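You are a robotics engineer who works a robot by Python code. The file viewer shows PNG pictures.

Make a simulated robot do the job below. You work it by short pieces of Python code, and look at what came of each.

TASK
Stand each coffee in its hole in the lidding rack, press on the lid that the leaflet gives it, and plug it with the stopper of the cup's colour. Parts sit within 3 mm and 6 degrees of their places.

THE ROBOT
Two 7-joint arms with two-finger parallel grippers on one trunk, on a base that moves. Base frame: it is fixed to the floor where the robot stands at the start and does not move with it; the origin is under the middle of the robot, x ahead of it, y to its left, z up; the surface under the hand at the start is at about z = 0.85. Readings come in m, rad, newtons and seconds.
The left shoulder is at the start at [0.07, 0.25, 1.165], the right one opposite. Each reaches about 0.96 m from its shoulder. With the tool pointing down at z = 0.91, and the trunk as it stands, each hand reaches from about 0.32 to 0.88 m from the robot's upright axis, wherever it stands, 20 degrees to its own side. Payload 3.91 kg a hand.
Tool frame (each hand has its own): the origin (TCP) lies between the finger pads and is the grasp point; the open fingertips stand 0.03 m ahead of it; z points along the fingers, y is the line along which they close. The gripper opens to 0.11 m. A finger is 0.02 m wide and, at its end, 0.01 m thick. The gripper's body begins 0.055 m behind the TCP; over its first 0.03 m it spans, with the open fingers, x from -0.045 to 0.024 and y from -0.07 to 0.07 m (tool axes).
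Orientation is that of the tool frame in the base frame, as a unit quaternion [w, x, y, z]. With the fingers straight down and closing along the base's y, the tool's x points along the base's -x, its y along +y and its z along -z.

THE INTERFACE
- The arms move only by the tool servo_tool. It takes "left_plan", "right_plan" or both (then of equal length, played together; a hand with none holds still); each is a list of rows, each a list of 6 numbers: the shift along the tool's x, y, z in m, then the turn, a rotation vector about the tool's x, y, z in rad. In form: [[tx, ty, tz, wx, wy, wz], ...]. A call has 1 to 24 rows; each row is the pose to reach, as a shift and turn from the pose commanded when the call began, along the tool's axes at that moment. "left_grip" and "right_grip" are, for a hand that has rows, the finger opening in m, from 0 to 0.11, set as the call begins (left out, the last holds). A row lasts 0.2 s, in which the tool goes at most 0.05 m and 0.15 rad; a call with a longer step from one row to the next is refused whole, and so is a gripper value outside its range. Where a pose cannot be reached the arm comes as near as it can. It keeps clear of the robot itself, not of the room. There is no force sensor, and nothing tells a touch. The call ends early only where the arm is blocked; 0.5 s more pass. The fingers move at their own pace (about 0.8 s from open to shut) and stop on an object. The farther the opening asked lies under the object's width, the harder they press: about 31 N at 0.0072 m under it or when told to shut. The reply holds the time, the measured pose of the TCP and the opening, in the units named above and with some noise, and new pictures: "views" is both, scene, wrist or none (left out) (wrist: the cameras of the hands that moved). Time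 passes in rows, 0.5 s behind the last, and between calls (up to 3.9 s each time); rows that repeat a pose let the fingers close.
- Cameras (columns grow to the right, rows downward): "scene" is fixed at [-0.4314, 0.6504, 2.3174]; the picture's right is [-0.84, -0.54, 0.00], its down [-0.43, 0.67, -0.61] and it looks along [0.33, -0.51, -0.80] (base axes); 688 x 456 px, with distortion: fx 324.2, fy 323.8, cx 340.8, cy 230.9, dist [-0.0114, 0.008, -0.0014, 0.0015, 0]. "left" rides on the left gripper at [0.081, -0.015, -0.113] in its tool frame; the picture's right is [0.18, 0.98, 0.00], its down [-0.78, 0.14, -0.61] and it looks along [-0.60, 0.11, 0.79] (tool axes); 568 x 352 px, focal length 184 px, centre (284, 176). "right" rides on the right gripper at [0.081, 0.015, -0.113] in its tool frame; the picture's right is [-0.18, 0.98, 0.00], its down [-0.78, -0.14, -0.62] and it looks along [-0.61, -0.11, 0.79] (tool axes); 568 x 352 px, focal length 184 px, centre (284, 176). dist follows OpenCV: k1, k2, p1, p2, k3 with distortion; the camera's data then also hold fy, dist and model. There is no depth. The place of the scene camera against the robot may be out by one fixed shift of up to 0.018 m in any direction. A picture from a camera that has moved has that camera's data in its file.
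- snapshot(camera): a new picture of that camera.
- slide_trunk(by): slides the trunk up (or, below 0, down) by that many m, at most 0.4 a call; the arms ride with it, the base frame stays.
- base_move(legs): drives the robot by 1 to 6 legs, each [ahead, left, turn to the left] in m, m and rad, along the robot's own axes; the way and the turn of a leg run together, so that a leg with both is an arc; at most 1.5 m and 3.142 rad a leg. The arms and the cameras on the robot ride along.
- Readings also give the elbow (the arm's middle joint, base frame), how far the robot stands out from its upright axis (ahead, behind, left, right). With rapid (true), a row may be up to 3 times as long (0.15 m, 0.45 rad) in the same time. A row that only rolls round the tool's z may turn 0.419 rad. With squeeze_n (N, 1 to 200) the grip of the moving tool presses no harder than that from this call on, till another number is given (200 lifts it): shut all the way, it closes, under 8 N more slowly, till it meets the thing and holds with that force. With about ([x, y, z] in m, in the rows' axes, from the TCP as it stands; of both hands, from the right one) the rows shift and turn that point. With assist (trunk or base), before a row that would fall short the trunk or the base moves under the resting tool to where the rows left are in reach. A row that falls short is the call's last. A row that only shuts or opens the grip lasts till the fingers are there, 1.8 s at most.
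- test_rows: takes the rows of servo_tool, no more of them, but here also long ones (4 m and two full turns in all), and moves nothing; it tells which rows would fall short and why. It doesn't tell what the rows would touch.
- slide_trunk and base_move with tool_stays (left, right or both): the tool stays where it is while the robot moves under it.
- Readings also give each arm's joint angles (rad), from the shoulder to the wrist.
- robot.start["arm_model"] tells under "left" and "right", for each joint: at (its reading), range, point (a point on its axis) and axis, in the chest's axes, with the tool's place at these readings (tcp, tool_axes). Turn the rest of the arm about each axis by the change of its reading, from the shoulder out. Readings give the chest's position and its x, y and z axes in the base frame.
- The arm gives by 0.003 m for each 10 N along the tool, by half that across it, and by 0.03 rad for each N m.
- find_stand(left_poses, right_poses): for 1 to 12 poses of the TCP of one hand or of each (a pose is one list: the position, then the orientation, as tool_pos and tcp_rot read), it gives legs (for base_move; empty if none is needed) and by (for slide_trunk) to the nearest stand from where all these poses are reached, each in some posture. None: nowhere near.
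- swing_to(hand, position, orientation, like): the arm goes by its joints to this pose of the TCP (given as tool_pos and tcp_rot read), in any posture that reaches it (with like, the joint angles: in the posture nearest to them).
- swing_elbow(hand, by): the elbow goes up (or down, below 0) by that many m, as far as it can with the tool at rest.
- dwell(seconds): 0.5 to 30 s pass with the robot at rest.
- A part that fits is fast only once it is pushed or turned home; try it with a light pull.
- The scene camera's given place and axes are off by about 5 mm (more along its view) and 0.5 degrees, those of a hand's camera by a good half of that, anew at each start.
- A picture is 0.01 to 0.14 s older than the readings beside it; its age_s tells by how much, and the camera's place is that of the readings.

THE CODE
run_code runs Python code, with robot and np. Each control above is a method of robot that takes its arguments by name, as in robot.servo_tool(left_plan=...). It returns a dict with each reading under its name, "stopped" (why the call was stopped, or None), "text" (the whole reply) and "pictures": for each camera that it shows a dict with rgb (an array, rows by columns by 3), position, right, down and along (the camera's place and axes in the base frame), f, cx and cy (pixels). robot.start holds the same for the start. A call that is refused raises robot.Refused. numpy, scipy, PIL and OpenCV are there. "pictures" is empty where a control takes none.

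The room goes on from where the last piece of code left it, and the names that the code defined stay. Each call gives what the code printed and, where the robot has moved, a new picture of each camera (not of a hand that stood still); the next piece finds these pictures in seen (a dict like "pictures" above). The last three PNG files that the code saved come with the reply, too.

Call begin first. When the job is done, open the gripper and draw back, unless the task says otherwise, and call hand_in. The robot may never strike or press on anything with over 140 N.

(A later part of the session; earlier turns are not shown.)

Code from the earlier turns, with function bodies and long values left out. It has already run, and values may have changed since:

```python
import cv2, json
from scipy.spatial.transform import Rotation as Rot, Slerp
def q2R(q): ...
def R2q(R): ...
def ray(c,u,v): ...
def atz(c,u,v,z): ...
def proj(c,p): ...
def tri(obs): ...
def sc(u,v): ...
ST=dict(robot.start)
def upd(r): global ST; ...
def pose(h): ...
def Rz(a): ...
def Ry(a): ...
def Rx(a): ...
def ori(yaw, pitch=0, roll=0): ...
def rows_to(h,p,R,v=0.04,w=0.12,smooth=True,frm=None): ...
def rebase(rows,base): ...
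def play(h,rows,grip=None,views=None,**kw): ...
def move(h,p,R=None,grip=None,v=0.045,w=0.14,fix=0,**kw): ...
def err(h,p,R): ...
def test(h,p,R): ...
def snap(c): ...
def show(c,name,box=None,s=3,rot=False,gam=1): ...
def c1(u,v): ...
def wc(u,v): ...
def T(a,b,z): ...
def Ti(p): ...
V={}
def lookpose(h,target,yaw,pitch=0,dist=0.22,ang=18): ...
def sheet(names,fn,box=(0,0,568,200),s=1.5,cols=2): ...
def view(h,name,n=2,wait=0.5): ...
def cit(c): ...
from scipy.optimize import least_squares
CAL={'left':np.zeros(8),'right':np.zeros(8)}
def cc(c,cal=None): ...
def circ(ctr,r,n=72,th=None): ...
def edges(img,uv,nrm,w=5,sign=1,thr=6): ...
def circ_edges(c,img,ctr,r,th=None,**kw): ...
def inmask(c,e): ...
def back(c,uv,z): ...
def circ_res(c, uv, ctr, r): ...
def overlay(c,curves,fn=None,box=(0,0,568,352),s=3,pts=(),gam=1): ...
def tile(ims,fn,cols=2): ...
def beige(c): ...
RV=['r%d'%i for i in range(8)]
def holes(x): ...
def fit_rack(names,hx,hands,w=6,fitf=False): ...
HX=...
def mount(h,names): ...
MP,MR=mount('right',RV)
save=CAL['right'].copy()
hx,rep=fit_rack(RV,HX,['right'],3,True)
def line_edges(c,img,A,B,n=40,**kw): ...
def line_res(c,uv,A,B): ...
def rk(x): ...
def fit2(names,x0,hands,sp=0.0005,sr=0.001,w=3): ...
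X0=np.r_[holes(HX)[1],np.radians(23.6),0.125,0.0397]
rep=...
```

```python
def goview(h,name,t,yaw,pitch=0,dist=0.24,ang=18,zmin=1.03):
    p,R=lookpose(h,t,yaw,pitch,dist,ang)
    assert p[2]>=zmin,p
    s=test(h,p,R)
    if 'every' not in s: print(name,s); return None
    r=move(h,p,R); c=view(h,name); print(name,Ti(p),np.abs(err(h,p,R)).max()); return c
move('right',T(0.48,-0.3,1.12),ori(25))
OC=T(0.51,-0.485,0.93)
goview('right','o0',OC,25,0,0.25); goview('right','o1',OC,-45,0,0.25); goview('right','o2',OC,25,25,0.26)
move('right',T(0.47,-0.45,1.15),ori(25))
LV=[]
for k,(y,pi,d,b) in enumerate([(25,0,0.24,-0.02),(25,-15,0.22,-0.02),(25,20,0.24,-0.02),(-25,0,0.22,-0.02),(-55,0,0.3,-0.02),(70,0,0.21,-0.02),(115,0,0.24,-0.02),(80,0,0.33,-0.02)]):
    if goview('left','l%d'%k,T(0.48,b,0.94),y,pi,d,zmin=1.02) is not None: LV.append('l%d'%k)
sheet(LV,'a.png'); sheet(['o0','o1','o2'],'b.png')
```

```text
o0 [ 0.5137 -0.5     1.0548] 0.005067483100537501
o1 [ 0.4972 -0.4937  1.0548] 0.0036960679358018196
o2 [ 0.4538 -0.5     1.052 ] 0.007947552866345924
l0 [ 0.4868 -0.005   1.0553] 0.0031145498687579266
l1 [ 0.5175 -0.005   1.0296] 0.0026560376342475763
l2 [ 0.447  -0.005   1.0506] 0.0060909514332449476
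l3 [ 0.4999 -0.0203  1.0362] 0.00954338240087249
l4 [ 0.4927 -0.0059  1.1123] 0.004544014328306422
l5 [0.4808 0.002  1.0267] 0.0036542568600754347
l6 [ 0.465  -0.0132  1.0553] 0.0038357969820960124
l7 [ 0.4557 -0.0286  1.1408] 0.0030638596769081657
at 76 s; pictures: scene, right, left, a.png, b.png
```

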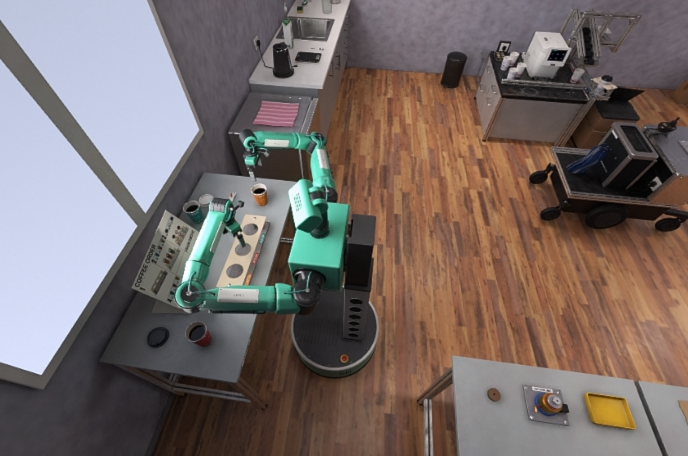

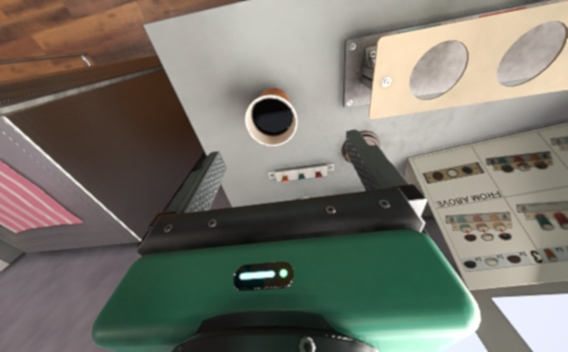

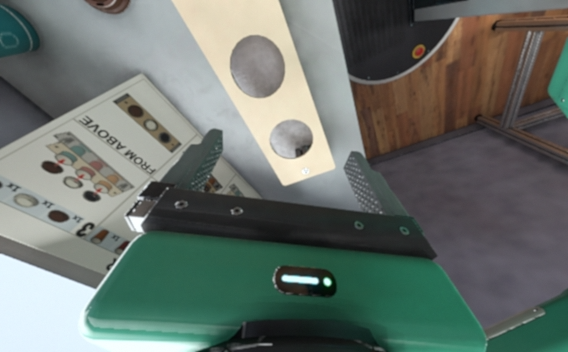

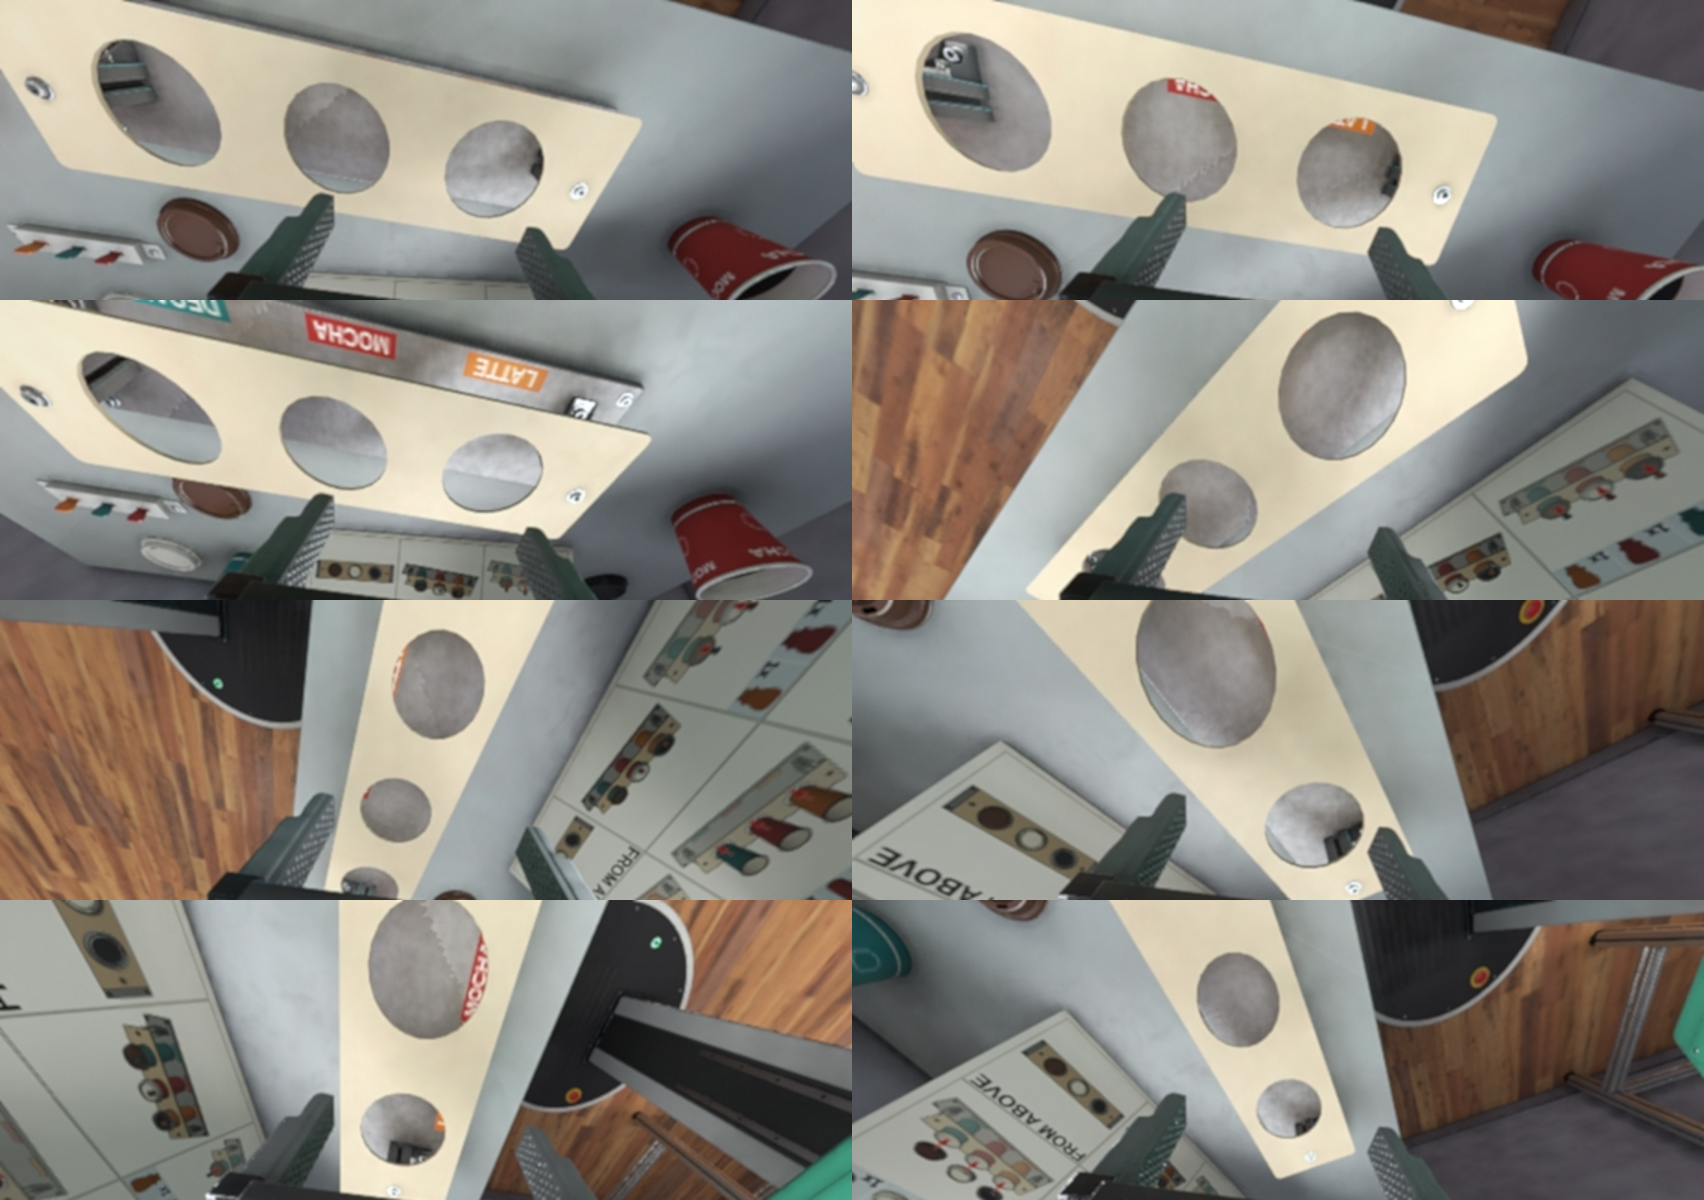

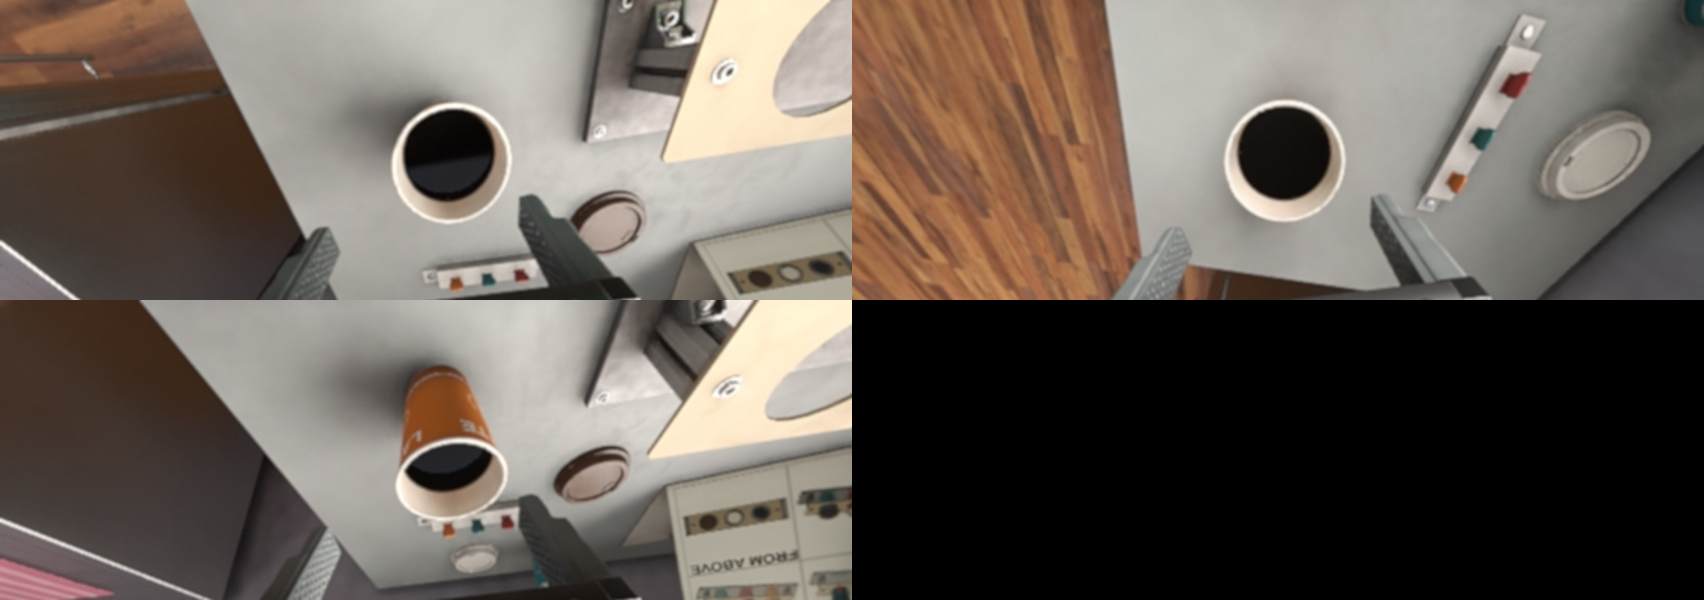

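```python
MNT={'right':mount('right',RV+['o0','o1','o2']),'left':mount('left',LV)}
print(MNT)
for n in LV: print(n,'world diff',Ti(V[n]['position']-V[n]['tp']-V[n]['tR']@MNT['left'][0])*1000)
CAL['right']=np.array([0.002,-0.0018,0,-0.0012,-0.0053,-0.0038,0,0])
X0=np.r_[T(0.479,-0.0814,0.9375),np.radians(24.1),0.127,0.0403]
x,cal,pv,rep=fit2(LV,X0,['left'],w=7); CAL['left']=cal['left']
x,cal,pv,rep=fit2(LV,x,['left'],w=3); CAL['left']=cal['left']
print(Ti(x[:3]),np.degrees(x[3]),x[4:],cal); print(pv*1000); print(rep)
for n in LV:
    c=dict(V[n]); c['position']=c['tp']+c['tR']@MNT['left'][0]; c['right'],c['down'],c['along']=(c['tR']@MNT['left'][1]).T; V[n+'t']=c
x,cal,pv,rep=fit2([n+'t' for n in LV],x,['left'],w=3)
print(Ti(x[:3]),np.degrees(x[3]),x[4:],cal); print(pv*1000); print(rep)
x,cal,pv,rep=fit2(LV+RV,x,['left','right'],w=3)
print(Ti(x[:3]),np.degrees(x[3]),x[4:],cal); print(pv.std(0)*1000)
move('left',T(0.47,0.15,1.14),ori(25))
RC=T(0.545,0.36,0.93)
goview('left','m0',RC,25,0,0.25); goview('left','m1',RC,95,0,0.25); goview('left','m2',RC,35,25,0.26)
sheet(['m0','m1','m2'],'b.png')
```

```text
{'right': (array([ 0.0806,  0.0152, -0.1121]), array([[-0.1788, -0.7762, -0.6047],
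       [ 0.9839, -0.1408, -0.1101],
       [ 0.0003, -0.6146,  0.7888]])), 'left': (array([ 0.0804, -0.0146, -0.1125]), array([[ 0.1783, -0.7759, -0.6051],
       [ 0.984 ,  0.1411,  0.109 ],
       [ 0.0009, -0.6149,  0.7886]]))}
l0 world diff [ 1.1109 -0.6187 -0.3059]
l1 world diff [ 0.4975  0.9144 -0.3459]
l2 world diff [-0.7326  1.287  -0.1842]
l3 world diff [-0.9962 -1.2223  0.1805]
l4 world diff [-0.1095  0.7983 -1.4204]
l5 world diff [ 0.0831 -0.3872  0.8278]
l6 world diff [ 0.3074 -0.403   0.5308]
l7 world diff [-0.3596  0.4784  0.3466]
[ 0.4787 -0.0806  0.9378] 24.373477184730838 [0.1274 0.0404] {'left': array([ 0.0004, -0.0005,  0.0028,  0.0063, -0.0128, -0.002 ,  0.    ,
        0.    ])}
[[ 1.171  -0.2607 -0.4596  0.8949  0.1068  0.2247]
 [-0.1218 -0.2313 -0.1178  0.8408 -1.7655  0.9605]
 [-0.4266 -0.0096  0.3212  0.0154 -0.5506  0.6206]
 [-0.062  -0.1556  0.5293 -0.129  -0.0595 -0.2851]
 [ 0.0493  0.4722 -0.3436 -0.1847  0.9292 -1.0264]
 [-0.5253 -0.4756 -0.0744 -0.0147  0.1366  0.0712]
 [ 0.2931  0.188   0.1729 -0.3722  0.5917 -0.3517]
 [-0.3549  0.4391  0.1457 -0.6594 -0.1897 -0.3392]]
[0.22, 0.26, 0.8, 0.41, 0.5, 0.94, 0.24, 0.25, 0.76, 0.21, 0.13, 0.99, 0.33, 0.24, 0.47, 0.51, 0.54, 0.75, 0.27, 0.19]
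[ 0.479  -0.0808  0.94  ] 24.459288098510285 [0.1275 0.0404] {'left': array([ 0.0002,  0.001 ,  0.001 ,  0.0065, -0.0123, -0.0034,  0.    ,
        0.    ])}
[[ 0.3853  0.4115  0.329   0.0209  0.0141 -0.6598]
 [ 0.5196 -0.1872 -0.0528  0.838  -1.7945  1.6455]
 [ 0.1287 -0.3741  0.118   0.5398 -0.4112  0.8749]
 [-0.8173 -0.1876  0.4071 -0.0294 -0.6567 -0.4662]
 [ 0.2339 -0.0258  0.0242  0.2698  1.104  -0.8532]
 [-0.7758 -0.2169 -0.6043 -0.0937 -0.0068 -0.1965]
 [ 0.0893  0.1811 -0.1856 -0.4652  0.4396 -0.5205]
 [ 0.246   0.459   0.0297 -0.6736  0.5437 -0.0369]]
[0.21, 0.28, 0.8, 0.41, 0.52, 1.02, 0.23, 0.23, 0.78, 0.18, 0.13, 0.86, 0.3, 0.29, 0.39, 0.48, 0.47, 0.46, 0.3, 0.16]
[ 0.4788 -0.0809  0.9381] 24.441200618285002 [0.1276 0.0405] {'left': array([-0.0013, -0.0013,  0.0019,  0.0023, -0.007 , -0.0006,  0.    ,
        0.    ]), 'right': array([ 0.0023, -0.0021, -0.0013, -0.0042, -0.0036, -0.0086,  0.    ,
        0.    ])}
[0.5393 0.2976 0.3512 0.394  0.5054 0.3721]
m0 [0.5487 0.375  1.0548] 0.004770693237980626
m1 [0.5322 0.3687 1.0548] 0.0066307420064716845
m2 [0.4871 0.365  1.052 ] 0.0023061407845127446
at 90 s; pictures: scene, left, b.png
```

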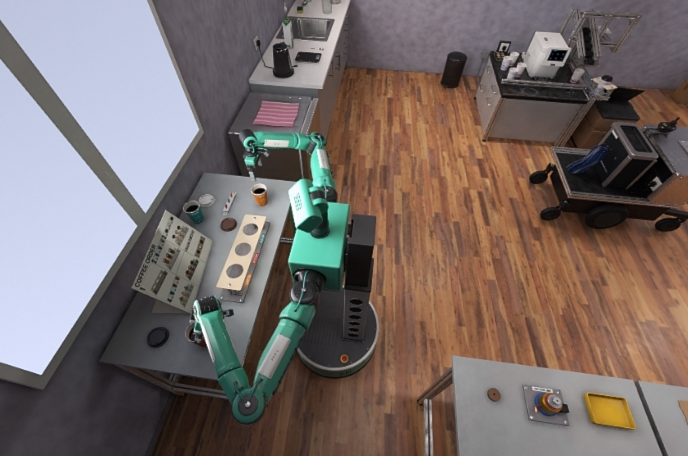

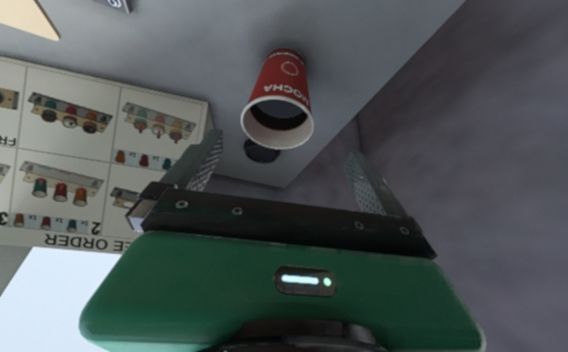

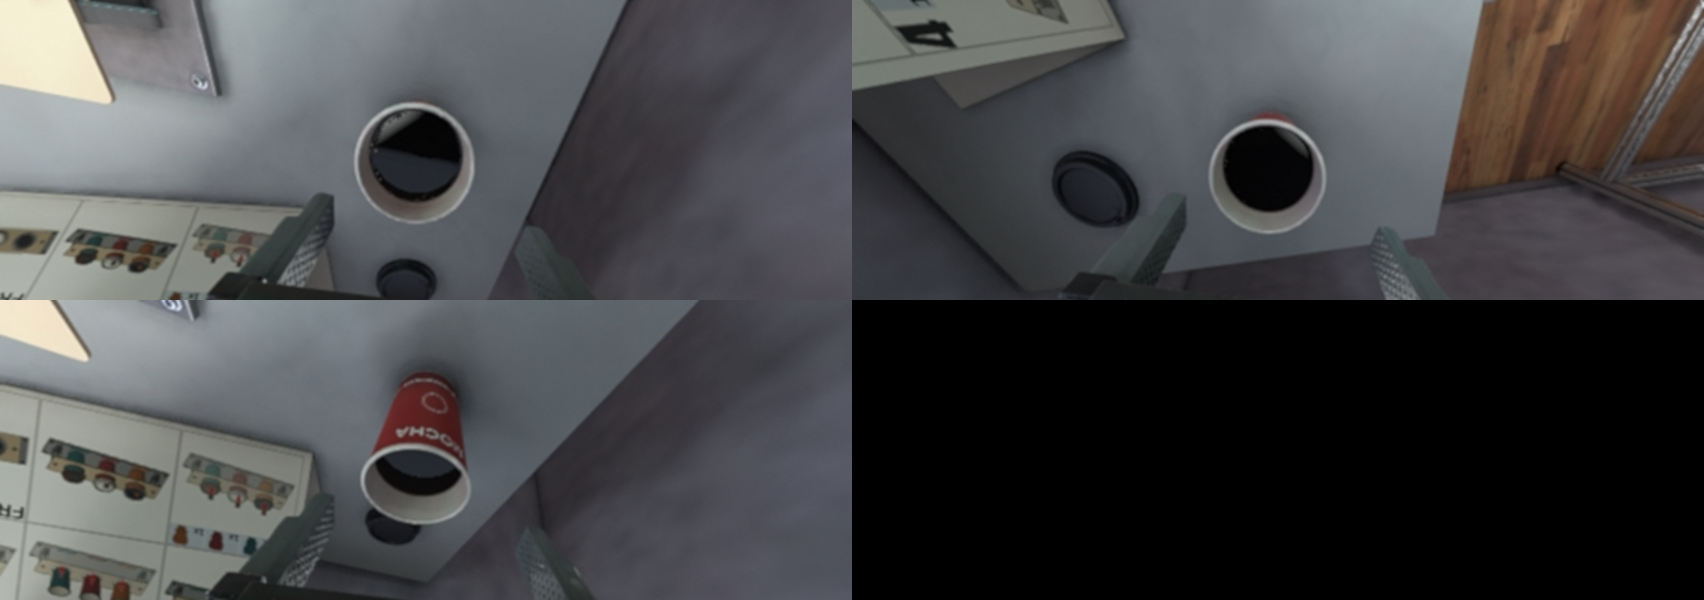

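```python
CAL.update(cal); RX=x.copy(); HO=rk(RX); print([Ti(h) for h in HO])
def avg(c):
    # mean of the two pose sources
    h=c['h']; d=dict(c); p2=c['tp']+c['tR']@MNT[h][0]
    d['position']=(c['position']+p2)/2
    M=Rot.from_matrix([np.array([c['right'],c['down'],c['along']]).T,c['tR']@MNT[h][1]]).mean().as_matrix()
    d['right'],d['down'],d['along']=M.T
    return d
def C(n): return cc(avg(V[n]))
def gray(c): return c['rgb'].astype(float).mean(2)
def fit_circle(names,ctr,r,imgf=gray,sign=-1,ws=(6,3,2),fix=(),thr=4,th=None):
    x=np.r_[ctr,r]; free=[i for i in range(4) if i not in fix]
    for w in ws:
        obs=[(C(n),circ_edges(C(n),imgf(V[n]),x[:3],x[3],th=th,w=w,sign=sign,thr=thr)) for n in names]
        def f(y):
            z=x.copy(); z[free]=y
            return np.concatenate([circ_res(c,e,z[:3],z[3]) for c,e in obs if len(e)])
        s=least_squares(f,x[free],loss='cauchy',f_scale=0.4,x_scale=0.001); x[free]=s.x
    print('fit',Ti(x[:3]),round(x[3],4),[(len(e),round(float(np.median(np.abs(circ_res(c,e,x[:3],x[3])))),2)) for c,e in obs if len(e)])
    return x[:3],x[3]
blue=lambda c:c['rgb'][...,2].astype(float)
p,e=tri([(C('o0'),301,108),(C('o1'),288,107),(C('o2'),301,119)]); print(Ti(p),e)
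oc,orr=fit_circle(['o0','o1','o2'],p,0.043,blue)
p,e=tri([(C('m0'),276,109),(C('m1'),277,118),(C('m2'),277,123)]); print(Ti(p),e)
mc,mr=fit_circle(['m0','m1','m2'],p,0.043,blue)
tile([overlay(C(n),[circ(oc,orr),circ([oc[0],oc[1],0.85],0.029)],box=(220,30,360,160),s=4) for n in['o0','o1','o2']]+[overlay(C(n),[circ(mc,mr),circ([mc[0],mc[1],0.85],0.029)],box=(210,30,350,160),s=4,gam=.7) for n in['m0','m1','m2']],'a.png',3)
```

```text
[array([0.4801, 0.0467, 0.9381]), array([ 0.4788, -0.0809,  0.9381]), array([ 0.4776, -0.2084,  0.9381])]
[ 0.5004 -0.4765  0.956 ] [array([0.5, 1.7]), array([-1. ,  1.1]), array([ 0.7, -1.3])]
fit [ 0.5019 -0.4785  0.9633] 0.0442 [(72, 0.17), (72, 0.1), (72, 0.43)]
[0.5389 0.3628 0.9584] [array([-1.3,  1.2]), array([0.8, 1.7]), array([-0.2, -1.3])]
fit [0.5406 0.3641 0.9641] 0.0442 [(72, 0.27), (72, 0.48), (72, 0.42)]
at 90 s; pictures: a.png
```

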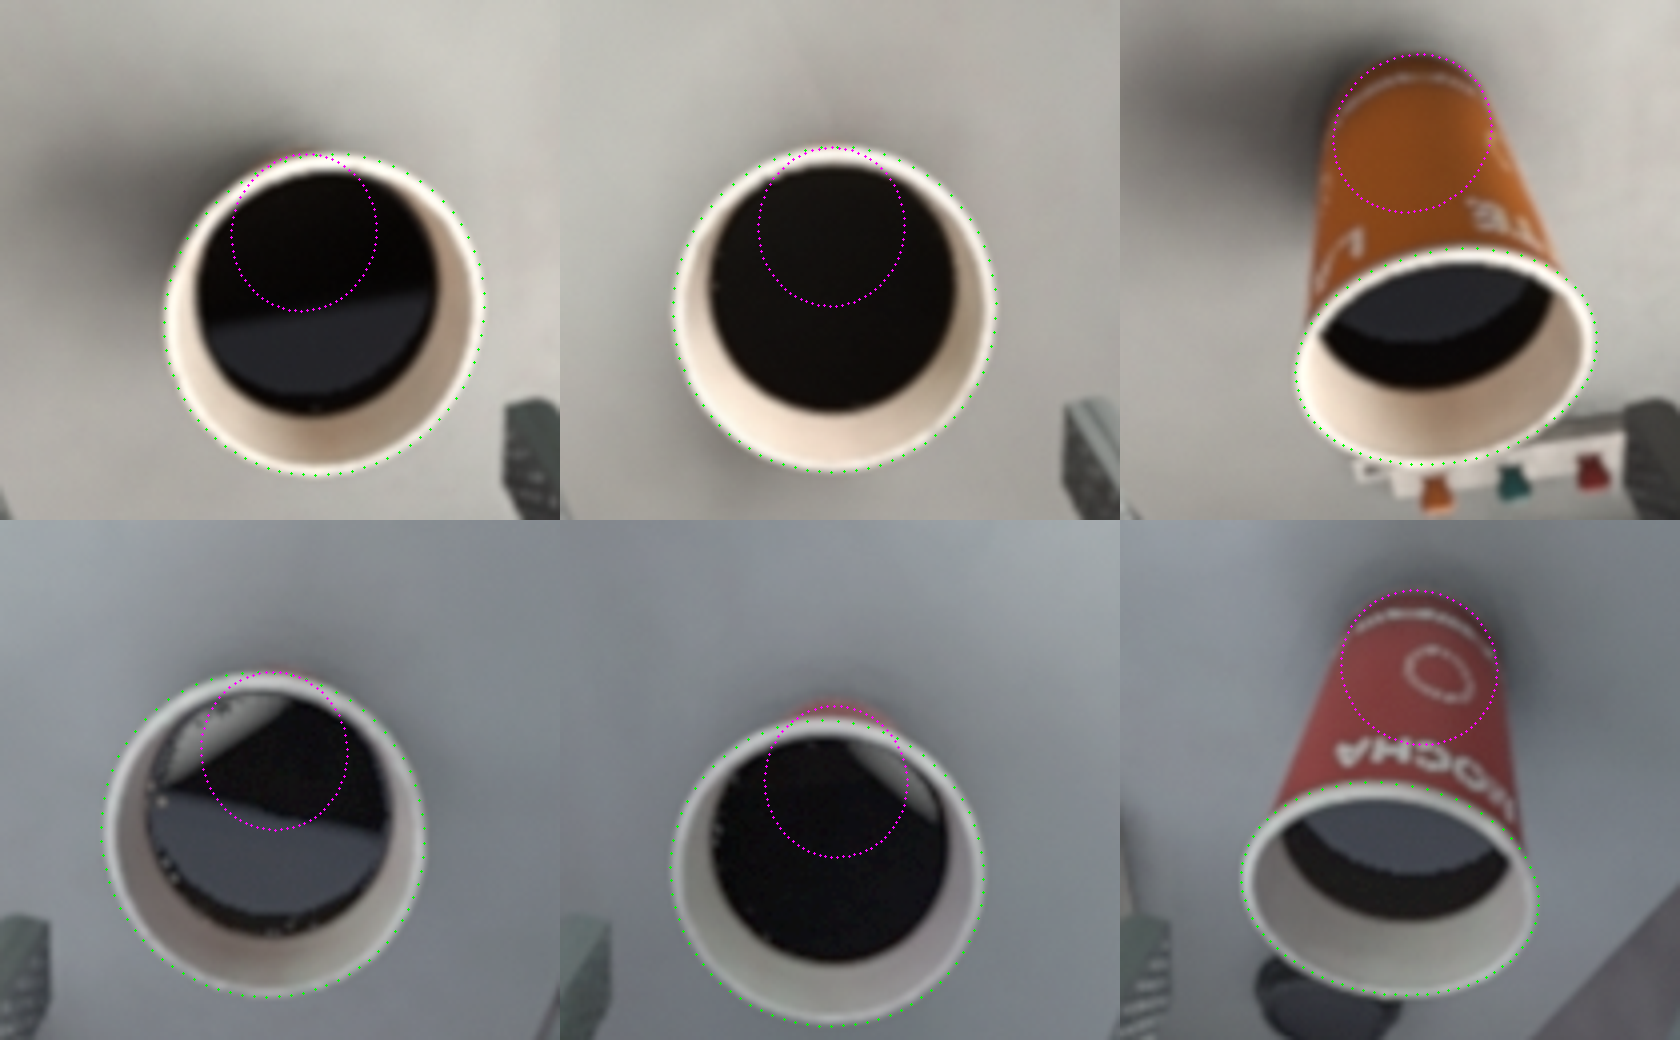

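```python
def label_c(n,col,guess,rad=45):
    c=C(n); im=cv2.cvtColor(c['rgb'],cv2.COLOR_RGB2HSV).astype(int)
    u=proj(c,guess)[0]
    hh,ss=im[...,0],im[...,1]
    m={'teal':(abs(hh-88)<12)&(ss>60),'red':((hh<6)|(hh>170))&(ss>90),'orange':(abs(hh-13)<6)&(ss>120)}[col]
    yy,xx=np.mgrid[:352,:568]; m&=np.hypot(xx-u[0],yy-u[1])<rad
    pts=np.c_[xx[m],yy[m]].astype(np.float32)
    return c,pts
for col,b,ns in [('red',-0.081,['r5','l2']),('teal',-0.208,['r7']),('orange',0.047,['l2'])]:
  for z in(0.85,0.854,0.858,0.862):
    o=[]
    for n in ns:
        c,pts=label_c(n,col,T(0.43,b,0.856)); q=np.array([Ti(p) for p in back(c,pts,z)[0]])
        o.append((n,np.percentile(q[:,0],[1,99]),np.percentile(q[:,1],[1,99])))
    print(col,z,o)
tile([overlay(C('o0'),[],box=(360,0,520,120),s=5),overlay(C('o2'),[],box=(360,0,520,120),s=5),overlay(C('o1'),[],box=(360,0,560,150),s=4),overlay(C('r5'),[],box=(380,0,568,150),s=4)],'a.png')
```

```text
red 0.85 [('r5', array([0.416 , 0.4349]), array([-0.1159, -0.0447])), ('l2', array([0.4259, 0.4446]), array([-0.1188, -0.047 ]))]
red 0.854 [('r5', array([0.4177, 0.4364]), array([-0.1156, -0.0453])), ('l2', array([0.4245, 0.443 ]), array([-0.1174, -0.0466]))]
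red 0.858 [('r5', array([0.4194, 0.4379]), array([-0.1153, -0.0458])), ('l2', array([0.4232, 0.4414]), array([-0.116 , -0.0463]))]
red 0.862 [('r5', array([0.4211, 0.4393]), array([-0.115 , -0.0464])), ('l2', array([0.4218, 0.4398]), array([-0.1145, -0.0459]))]
teal 0.85 [('r7', array([0.4234, 0.4412]), array([-0.2469, -0.1761]))]
teal 0.854 [('r7', array([0.4223, 0.4398]), array([-0.2454, -0.1756]))]
teal 0.858 [('r7', array([0.4211, 0.4384]), array([-0.2439, -0.1751]))]
teal 0.862 [('r7', array([0.42  , 0.4371]), array([-0.2423, -0.1746]))]
orange 0.85 [('l2', array([0.4279, 0.4441]), array([0.0152, 0.0847]))]
orange 0.854 [('l2', array([0.4265, 0.4425]), array([0.0147, 0.0831]))]
orange 0.858 [('l2', array([0.4251, 0.4409]), array([0.0142, 0.0816]))]
orange 0.862 [('l2', array([0.4238, 0.4393]), array([0.0137, 0.0801]))]
at 90 s; pictures: a.png
```

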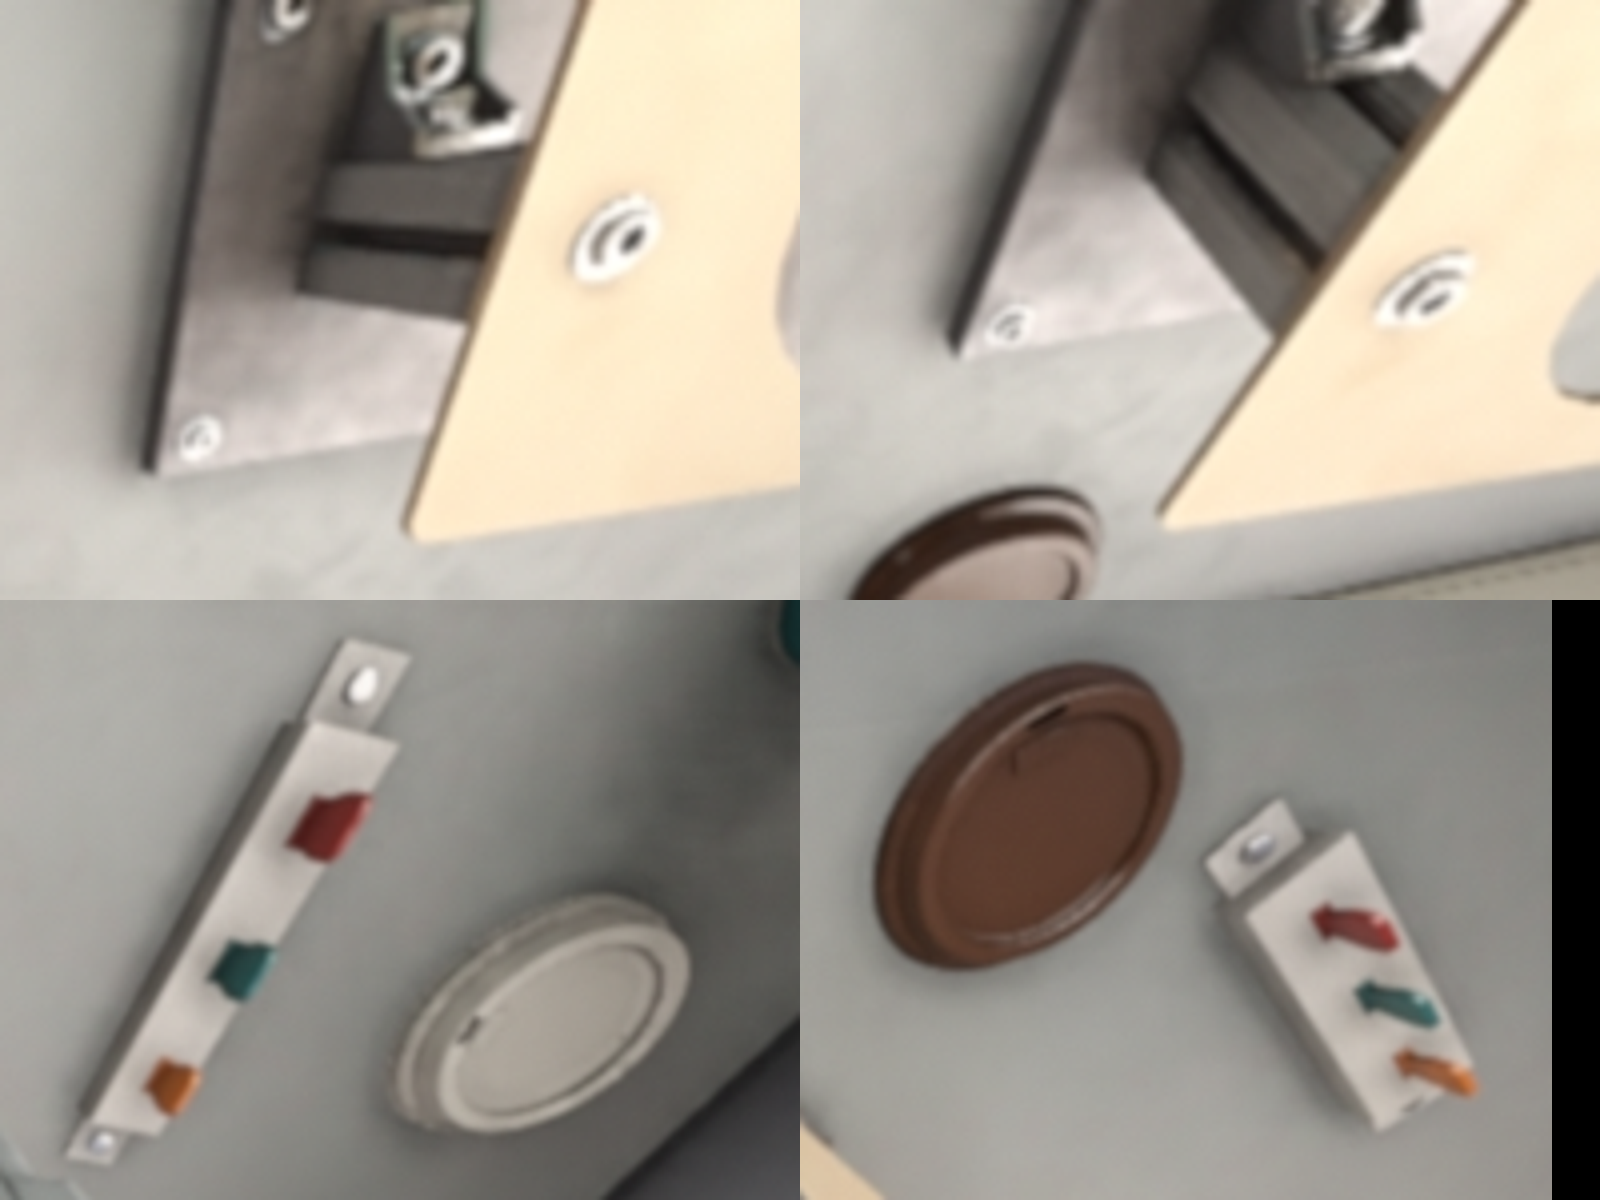

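```python
print(tri([(C('o0'),391.5,94.5),(C('o2'),391.9,71.1)]),tri([(C('o0'),388.1,92.5),(C('o2'),389.5,68.5)]))
def settle(h,p,R,n=2,tol=0.0005):
    for i in range(n):
        upd(robot.dwell(seconds=0.5)); e=err(h,p,R)
        if np.linalg.norm(e[:3])<tol and np.linalg.norm(e[3:])<0.005: break
        play(h,rows_to(h,p,R))
    return err(h,p,R)
def up(p,z): return np.array([p[0],p[1],z])
Rg=ori(25)
move('left',up(mc,1.03),Rg); print(settle('left',up(mc,1.03),Rg))
c=view('left','m3'); fit_circle(['m3'],mc,mr,blue,fix=(2,))
move('left',up(mc,1.003),Rg,v=0.02); print(settle('left',up(mc,1.003),Rg))
c=view('left','m4'); mc2,_=fit_circle(['m4'],mc,mr,blue,fix=(2,))
tips=[c['tp']+c['tR']@np.array([x,y,0.03]) for x in(-.01,.01) for y in(-.065,-.055,.055,.065)]
overlay(C('m4'),[circ(mc,mr),np.array(tips)],'a.png',box=(150,30,420,220),s=5,gam=.7);
```

```text
(array([ 0.6242, -0.0755,  0.8622]), [array([-0.2,  0.1]), array([ 0.2, -0. ])]) (array([ 0.6231, -0.0805,  0.8596]), [array([ 0., -0.]), array([-0.,  0.])])
[-0.0008  0.0004 -0.0003 -0.0024  0.0015 -0.0007]
fit [0.5404 0.3648 0.9641] 0.0439 [(72, 0.2)]
[-0.0013 -0.0009 -0.0018 -0.0063  0.0007 -0.0007]
fit [0.5412 0.3643 0.9641] 0.0439 [(72, 0.23)]
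at 98 s; pictures: scene, left, a.png
```

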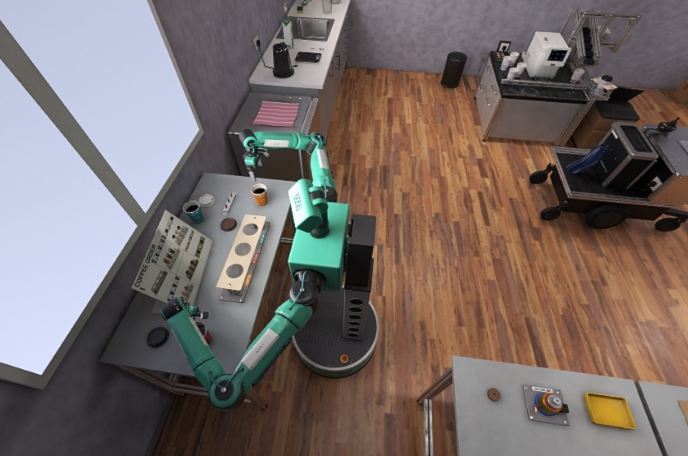

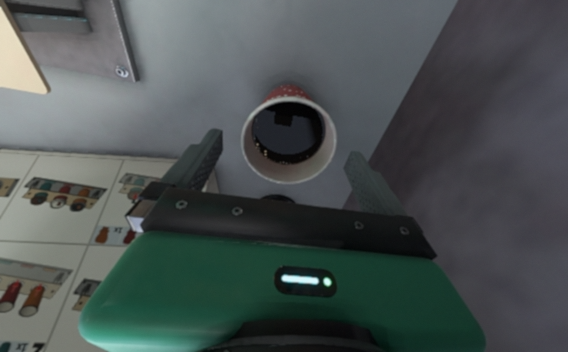

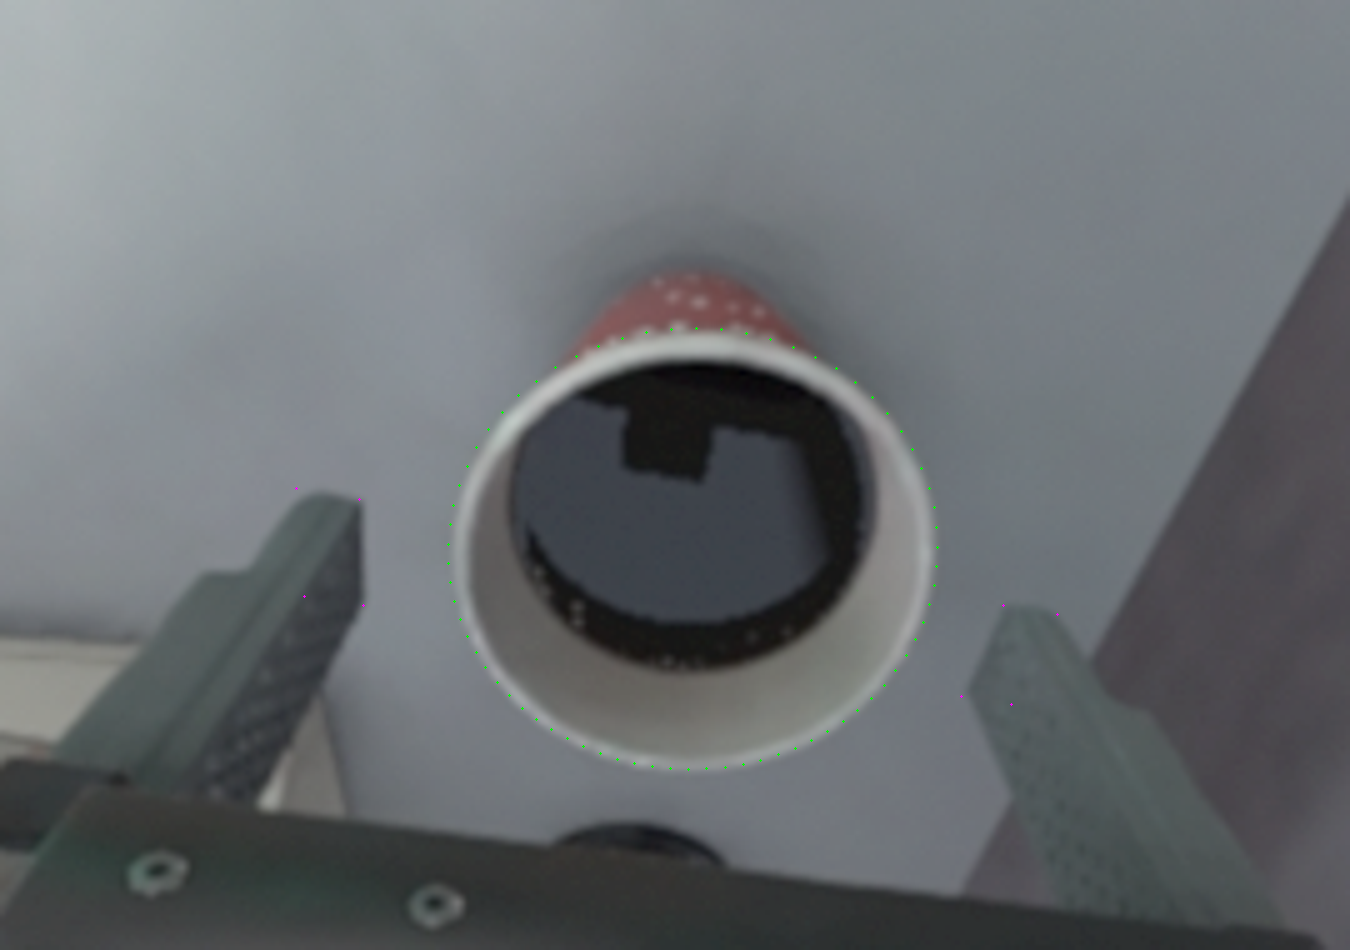

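```python
def campose(c):
    h=c['h']; M=np.array([c['right'],c['down'],c['along']]).T; R=Rot.from_matrix(M@MNT[h][1].T).as_matrix()
    return c['position']-R@MNT[h][0],R
def best(c):
    p,R=campose(c); return (p+c['tp'])/2,Rot.from_matrix([R,c['tR']]).mean().as_matrix()
CMD={'left':best(V['m4']),'right':pose('right')}
def play(h,rows,grip=None,views=None,**kw):
    r=None
    while rows:
        a={h+'_plan':[[float(x) for x in q] for q in rows[:24]]}
        if grip is not None: a[h+'_grip']=grip
        r=upd(robot.servo_tool(**a,**kw))
        if r.get('stopped'):
            CMD[h]=pose(h); return r
        last=np.array(rows[:24][-1]); p,R=CMD[h]; CMD[h]=(p+R@last[:3],R@Rot.from_rotvec(last[3:]).as_matrix())
        rows=rebase(rows[24:],last) if len(rows)>24 else []
    return r
def move(h,p,R=None,grip=None,v=0.045,w=0.14,**kw):
    if R is None: R=CMD[h][1]
    return play(h,rows_to(h,p,R,v,w,frm=CMD[h]),grip,**kw)
def diff(h,c=None):
    p,R=CMD[h]; e=err(h,p,R); s='tool-cmd %s mm %s mrad'%((Ti(e[:3])*1000).round(1),(Ti(e[3:])*1000).round(0))
    if c is not None:
        p2,R2=campose(c); s+=' | cam-cmd %s %s'%((Ti(p2-p)*1000).round(1),(Ti(Rot.from_matrix(R2@R.T).as_rotvec())*1000).round(0))
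    print(h,'cmd',Ti(p),s,'gap',ST[h+'_finger_gap'])
def look(h,name,**kw):
    c=view(h,name,**kw); c['cmd']=CMD[h]; diff(h,c); return c
def grip(h,g,n=1,**kw): return play(h,[[0]*6]*n,g,**kw)
mc=(mc+mc2)/2
move('left',up(mc,0.985),Rg,v=0.02); look('left','m5')
move('left',up(mc,0.968),Rg,v=0.02); look('left','m6')
r=grip('left',0.0,3,squeeze_n=12); look('left','m7',wait=1.0)
show(V['m7'],'a.png',(150,30,420,220),4,gam=.7)
```

```text
left cmd [0.5409 0.3642 0.985 ] tool-cmd [ 0.3  1.8 -0.2] mm [-5.  3. -1.] mrad | cam-cmd [-1.3  1.8 -0.5] [-4.  2.  1.] gap 0.1101
left cmd [0.5409 0.3642 0.968 ] tool-cmd [ 0.2  2.7 -2.3] mm [-5.  3. -1.] mrad | cam-cmd [-0.2  1.7 -2.6] [-6.  4.  0.] gap 0.1101
left cmd [0.5409 0.3642 0.968 ] tool-cmd [-0.2  2.8 -1.9] mm [-1. -4. -1.] mrad | cam-cmd [-1.4  2.7 -1.1] [ 2. -4.  1.] gap 0.0803
at 104 s; pictures: scene, left, a.png
```

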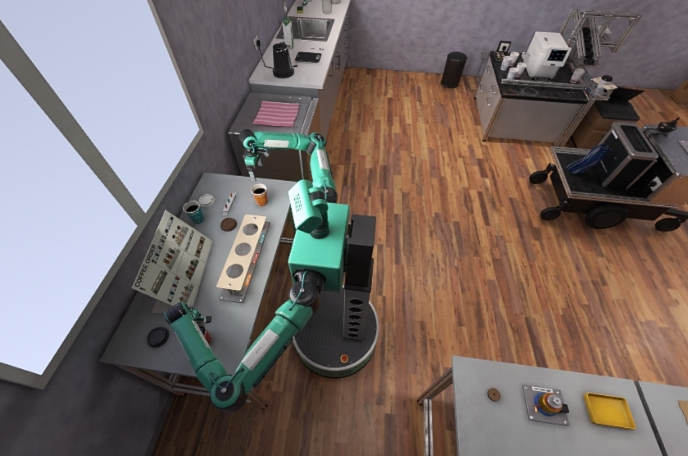

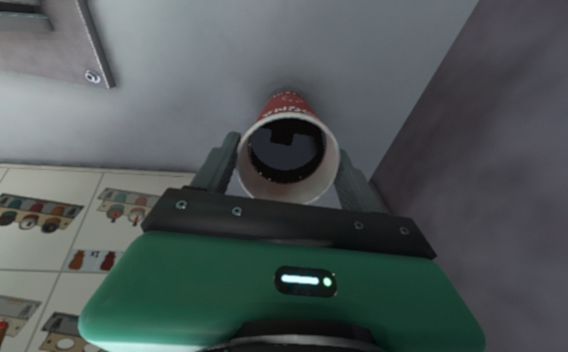

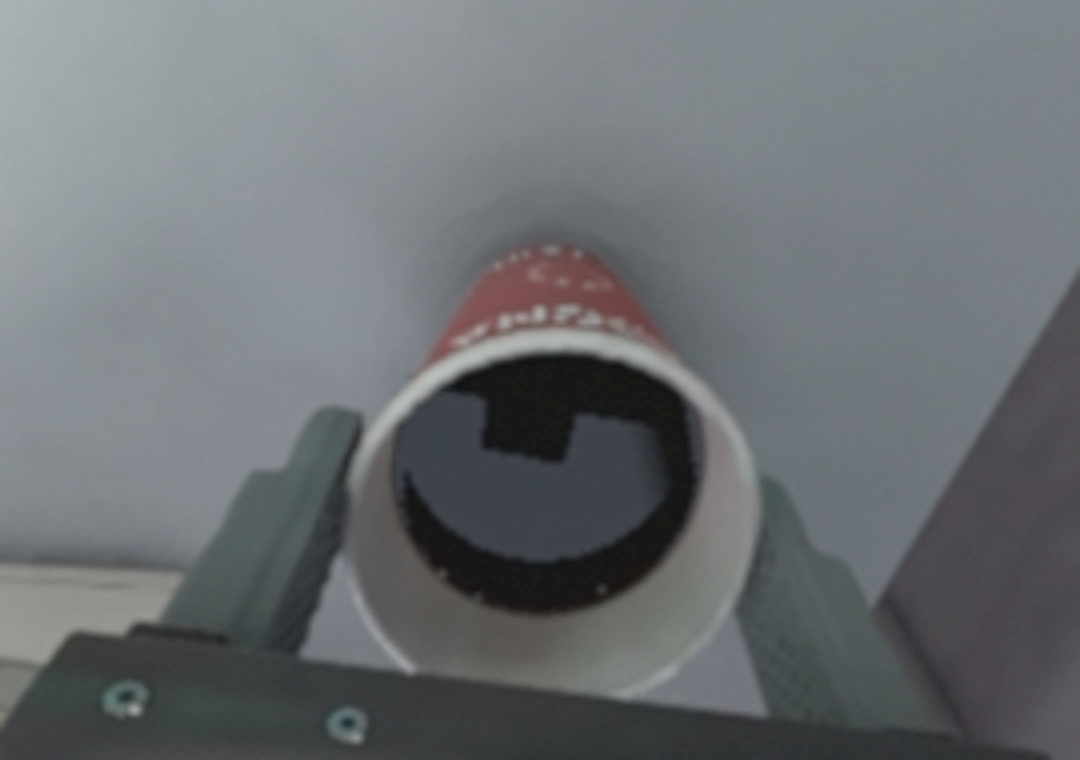

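```python
def intool(n,p): 
    tp,tR=best(V[n]); return tR.T@(np.array(p)-tp)
def fit_circle3(n,ctr,r,R=np.eye(3),imgf=gray,sign=-1,ws=(5,3,2),thr=4,mask=None,fixr=True):
    # free tilt, single view
    c=C(n); img=imgf(V[n]); x=np.r_[ctr,0,0,r]; th=np.arange(90)*2*np.pi/90
    def pts(x,th): return x[:3]+ (Rot.from_rotvec([x[3],x[4],0]).as_matrix()@circ([0,0,0],x[5],th=th).T).T
    for w in ws:
        uv=proj(c,pts(x,th)); t=proj(c,pts(x,th+0.01))-uv; nn=np.c_[t[:,1],-t[:,0]]; nn/=np.linalg.norm(nn,axis=1)[:,None]
        nn*=np.sign((nn*(uv-uv.mean(0))).sum(1))[:,None]
        e,ok=edges(img,uv,nn,w=w,sign=sign,thr=thr); ok&=~inmask(c,e)
        if mask is not None: ok&=mask(e)
        f=lambda y:((proj(c,pts(np.r_[y,r],th[ok]))-e[ok])*nn[ok]).sum(1)
        s=least_squares(f,x[:5],loss='cauchy',f_scale=0.4,x_scale=[.001]*3+[.02]*2); x[:5]=s.x
    print(n,'ctr',Ti(x[:3]),'in tool',intool(n,x[:3]),'tilt deg',np.degrees(Ti([x[3],x[4],0]))[:2],ok.sum(),np.median(np.abs(s.fun)).round(2))
    return x,pts(x,th)
x,pp=fit_circle3('m6',mc,0.0439,imgf=blue)
x,pp=fit_circle3('m7',mc,0.0439,imgf=blue)
move('left',up(mc,0.998),Rg,v=0.008); look('left','m8')
x,pp=fit_circle3('m8',mc+[0,0,.03],0.0439,imgf=blue)
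overlay(C('m8'),[pp],'a.png',box=(150,30,420,220),s=4,gam=.7);
```

```text
m6 ctr [0.5423 0.3649 0.9611] in tool [-0.0014 -0.0015  0.0045] tilt deg [-0.5884 -1.8849] 53 0.14
m7 ctr [0.5468 0.3694 0.9505] in tool [-0.0067  0.0025  0.016 ] tilt deg [ -3.8917 -11.2128] 64 0.18
left cmd [0.5409 0.3642 0.998 ] tool-cmd [-1.   1.5 -0.7] mm [-1. -4. -1.] mrad | cam-cmd [-0.6  0.6 -0.3] [ 2. -3. -1.] gap 0.0803
m8 ctr [0.547  0.3677 0.9814] in tool [-0.0068  0.0025  0.0161] tilt deg [ -3.5571 -11.6856] 65 0.17
at 106 s; pictures: scene, left, a.png
```

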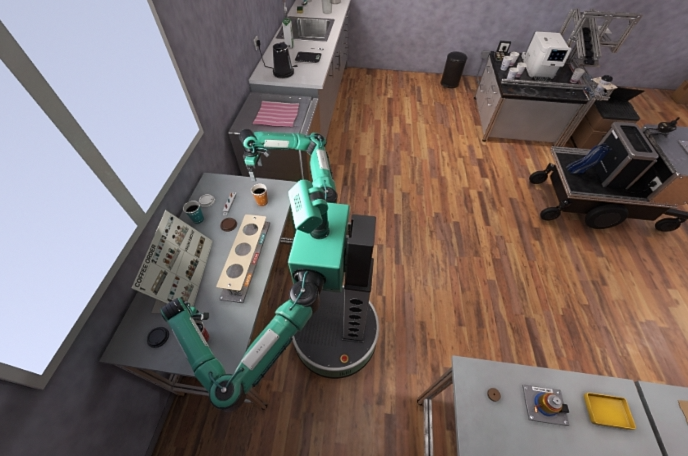

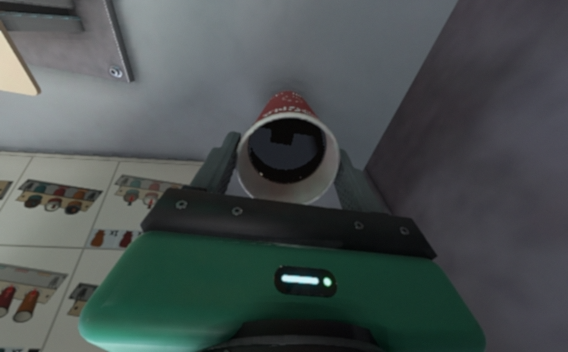

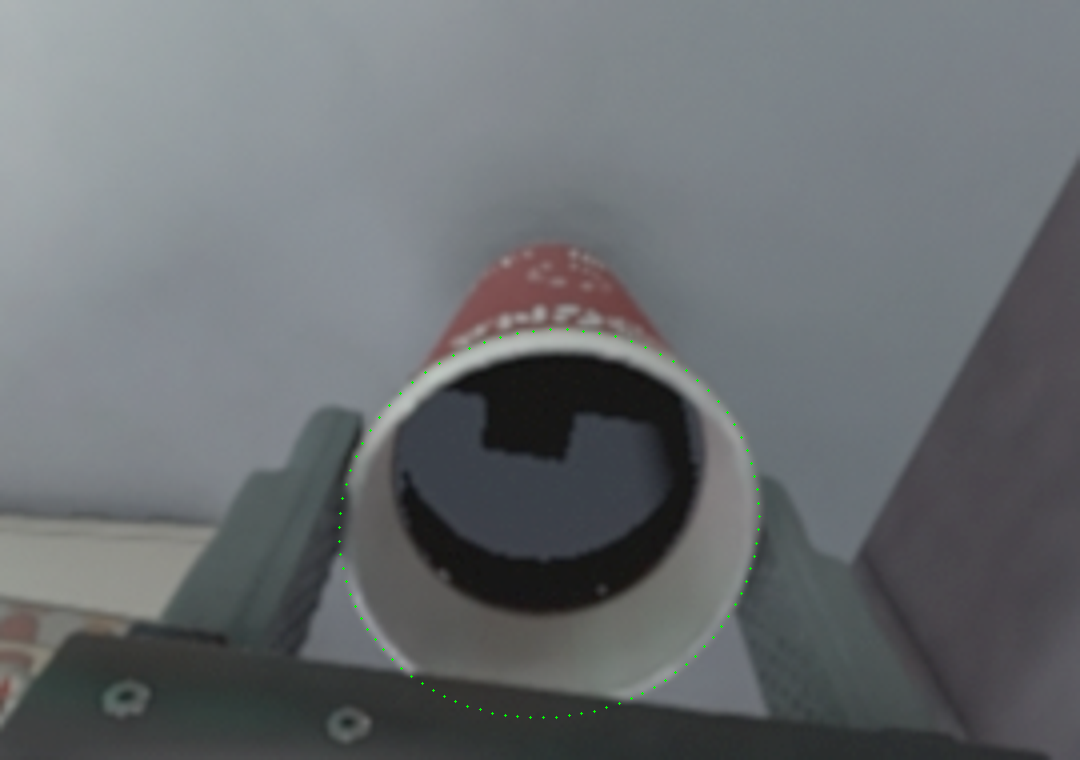

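```python
move('left',up(mc,0.9675),Rg,v=0.008); diff('left')
r=grip('left',0.0,5,squeeze_n=6); look('left','m9',wait=1.0)
x,pp=fit_circle3('m9',mc,0.0439,imgf=blue)
overlay(C('m9'),[circ(mc,0.0439)],'a.png',box=(150,30,420,220),s=4,gam=.7);
```

```text
left cmd [0.5409 0.3642 0.9675] tool-cmd [-0.6  0.1 -1.5] mm [-1. -4. -1.] mrad gap 0.0803
left cmd [0.5409 0.3642 0.9675] tool-cmd [-0.3 -0.1 -1.3] mm [ 2.  2. -1.] mrad | cam-cmd [-0.5  0.8 -0.4] [ 3.  1. -1.] gap 0.0814
m9 ctr [0.5466 0.3667 0.952 ] in tool [-0.0061  0.0021  0.0146] tilt deg [ -3.2716 -10.1127] 65 0.18
at 110 s; pictures: scene, left, a.png
```

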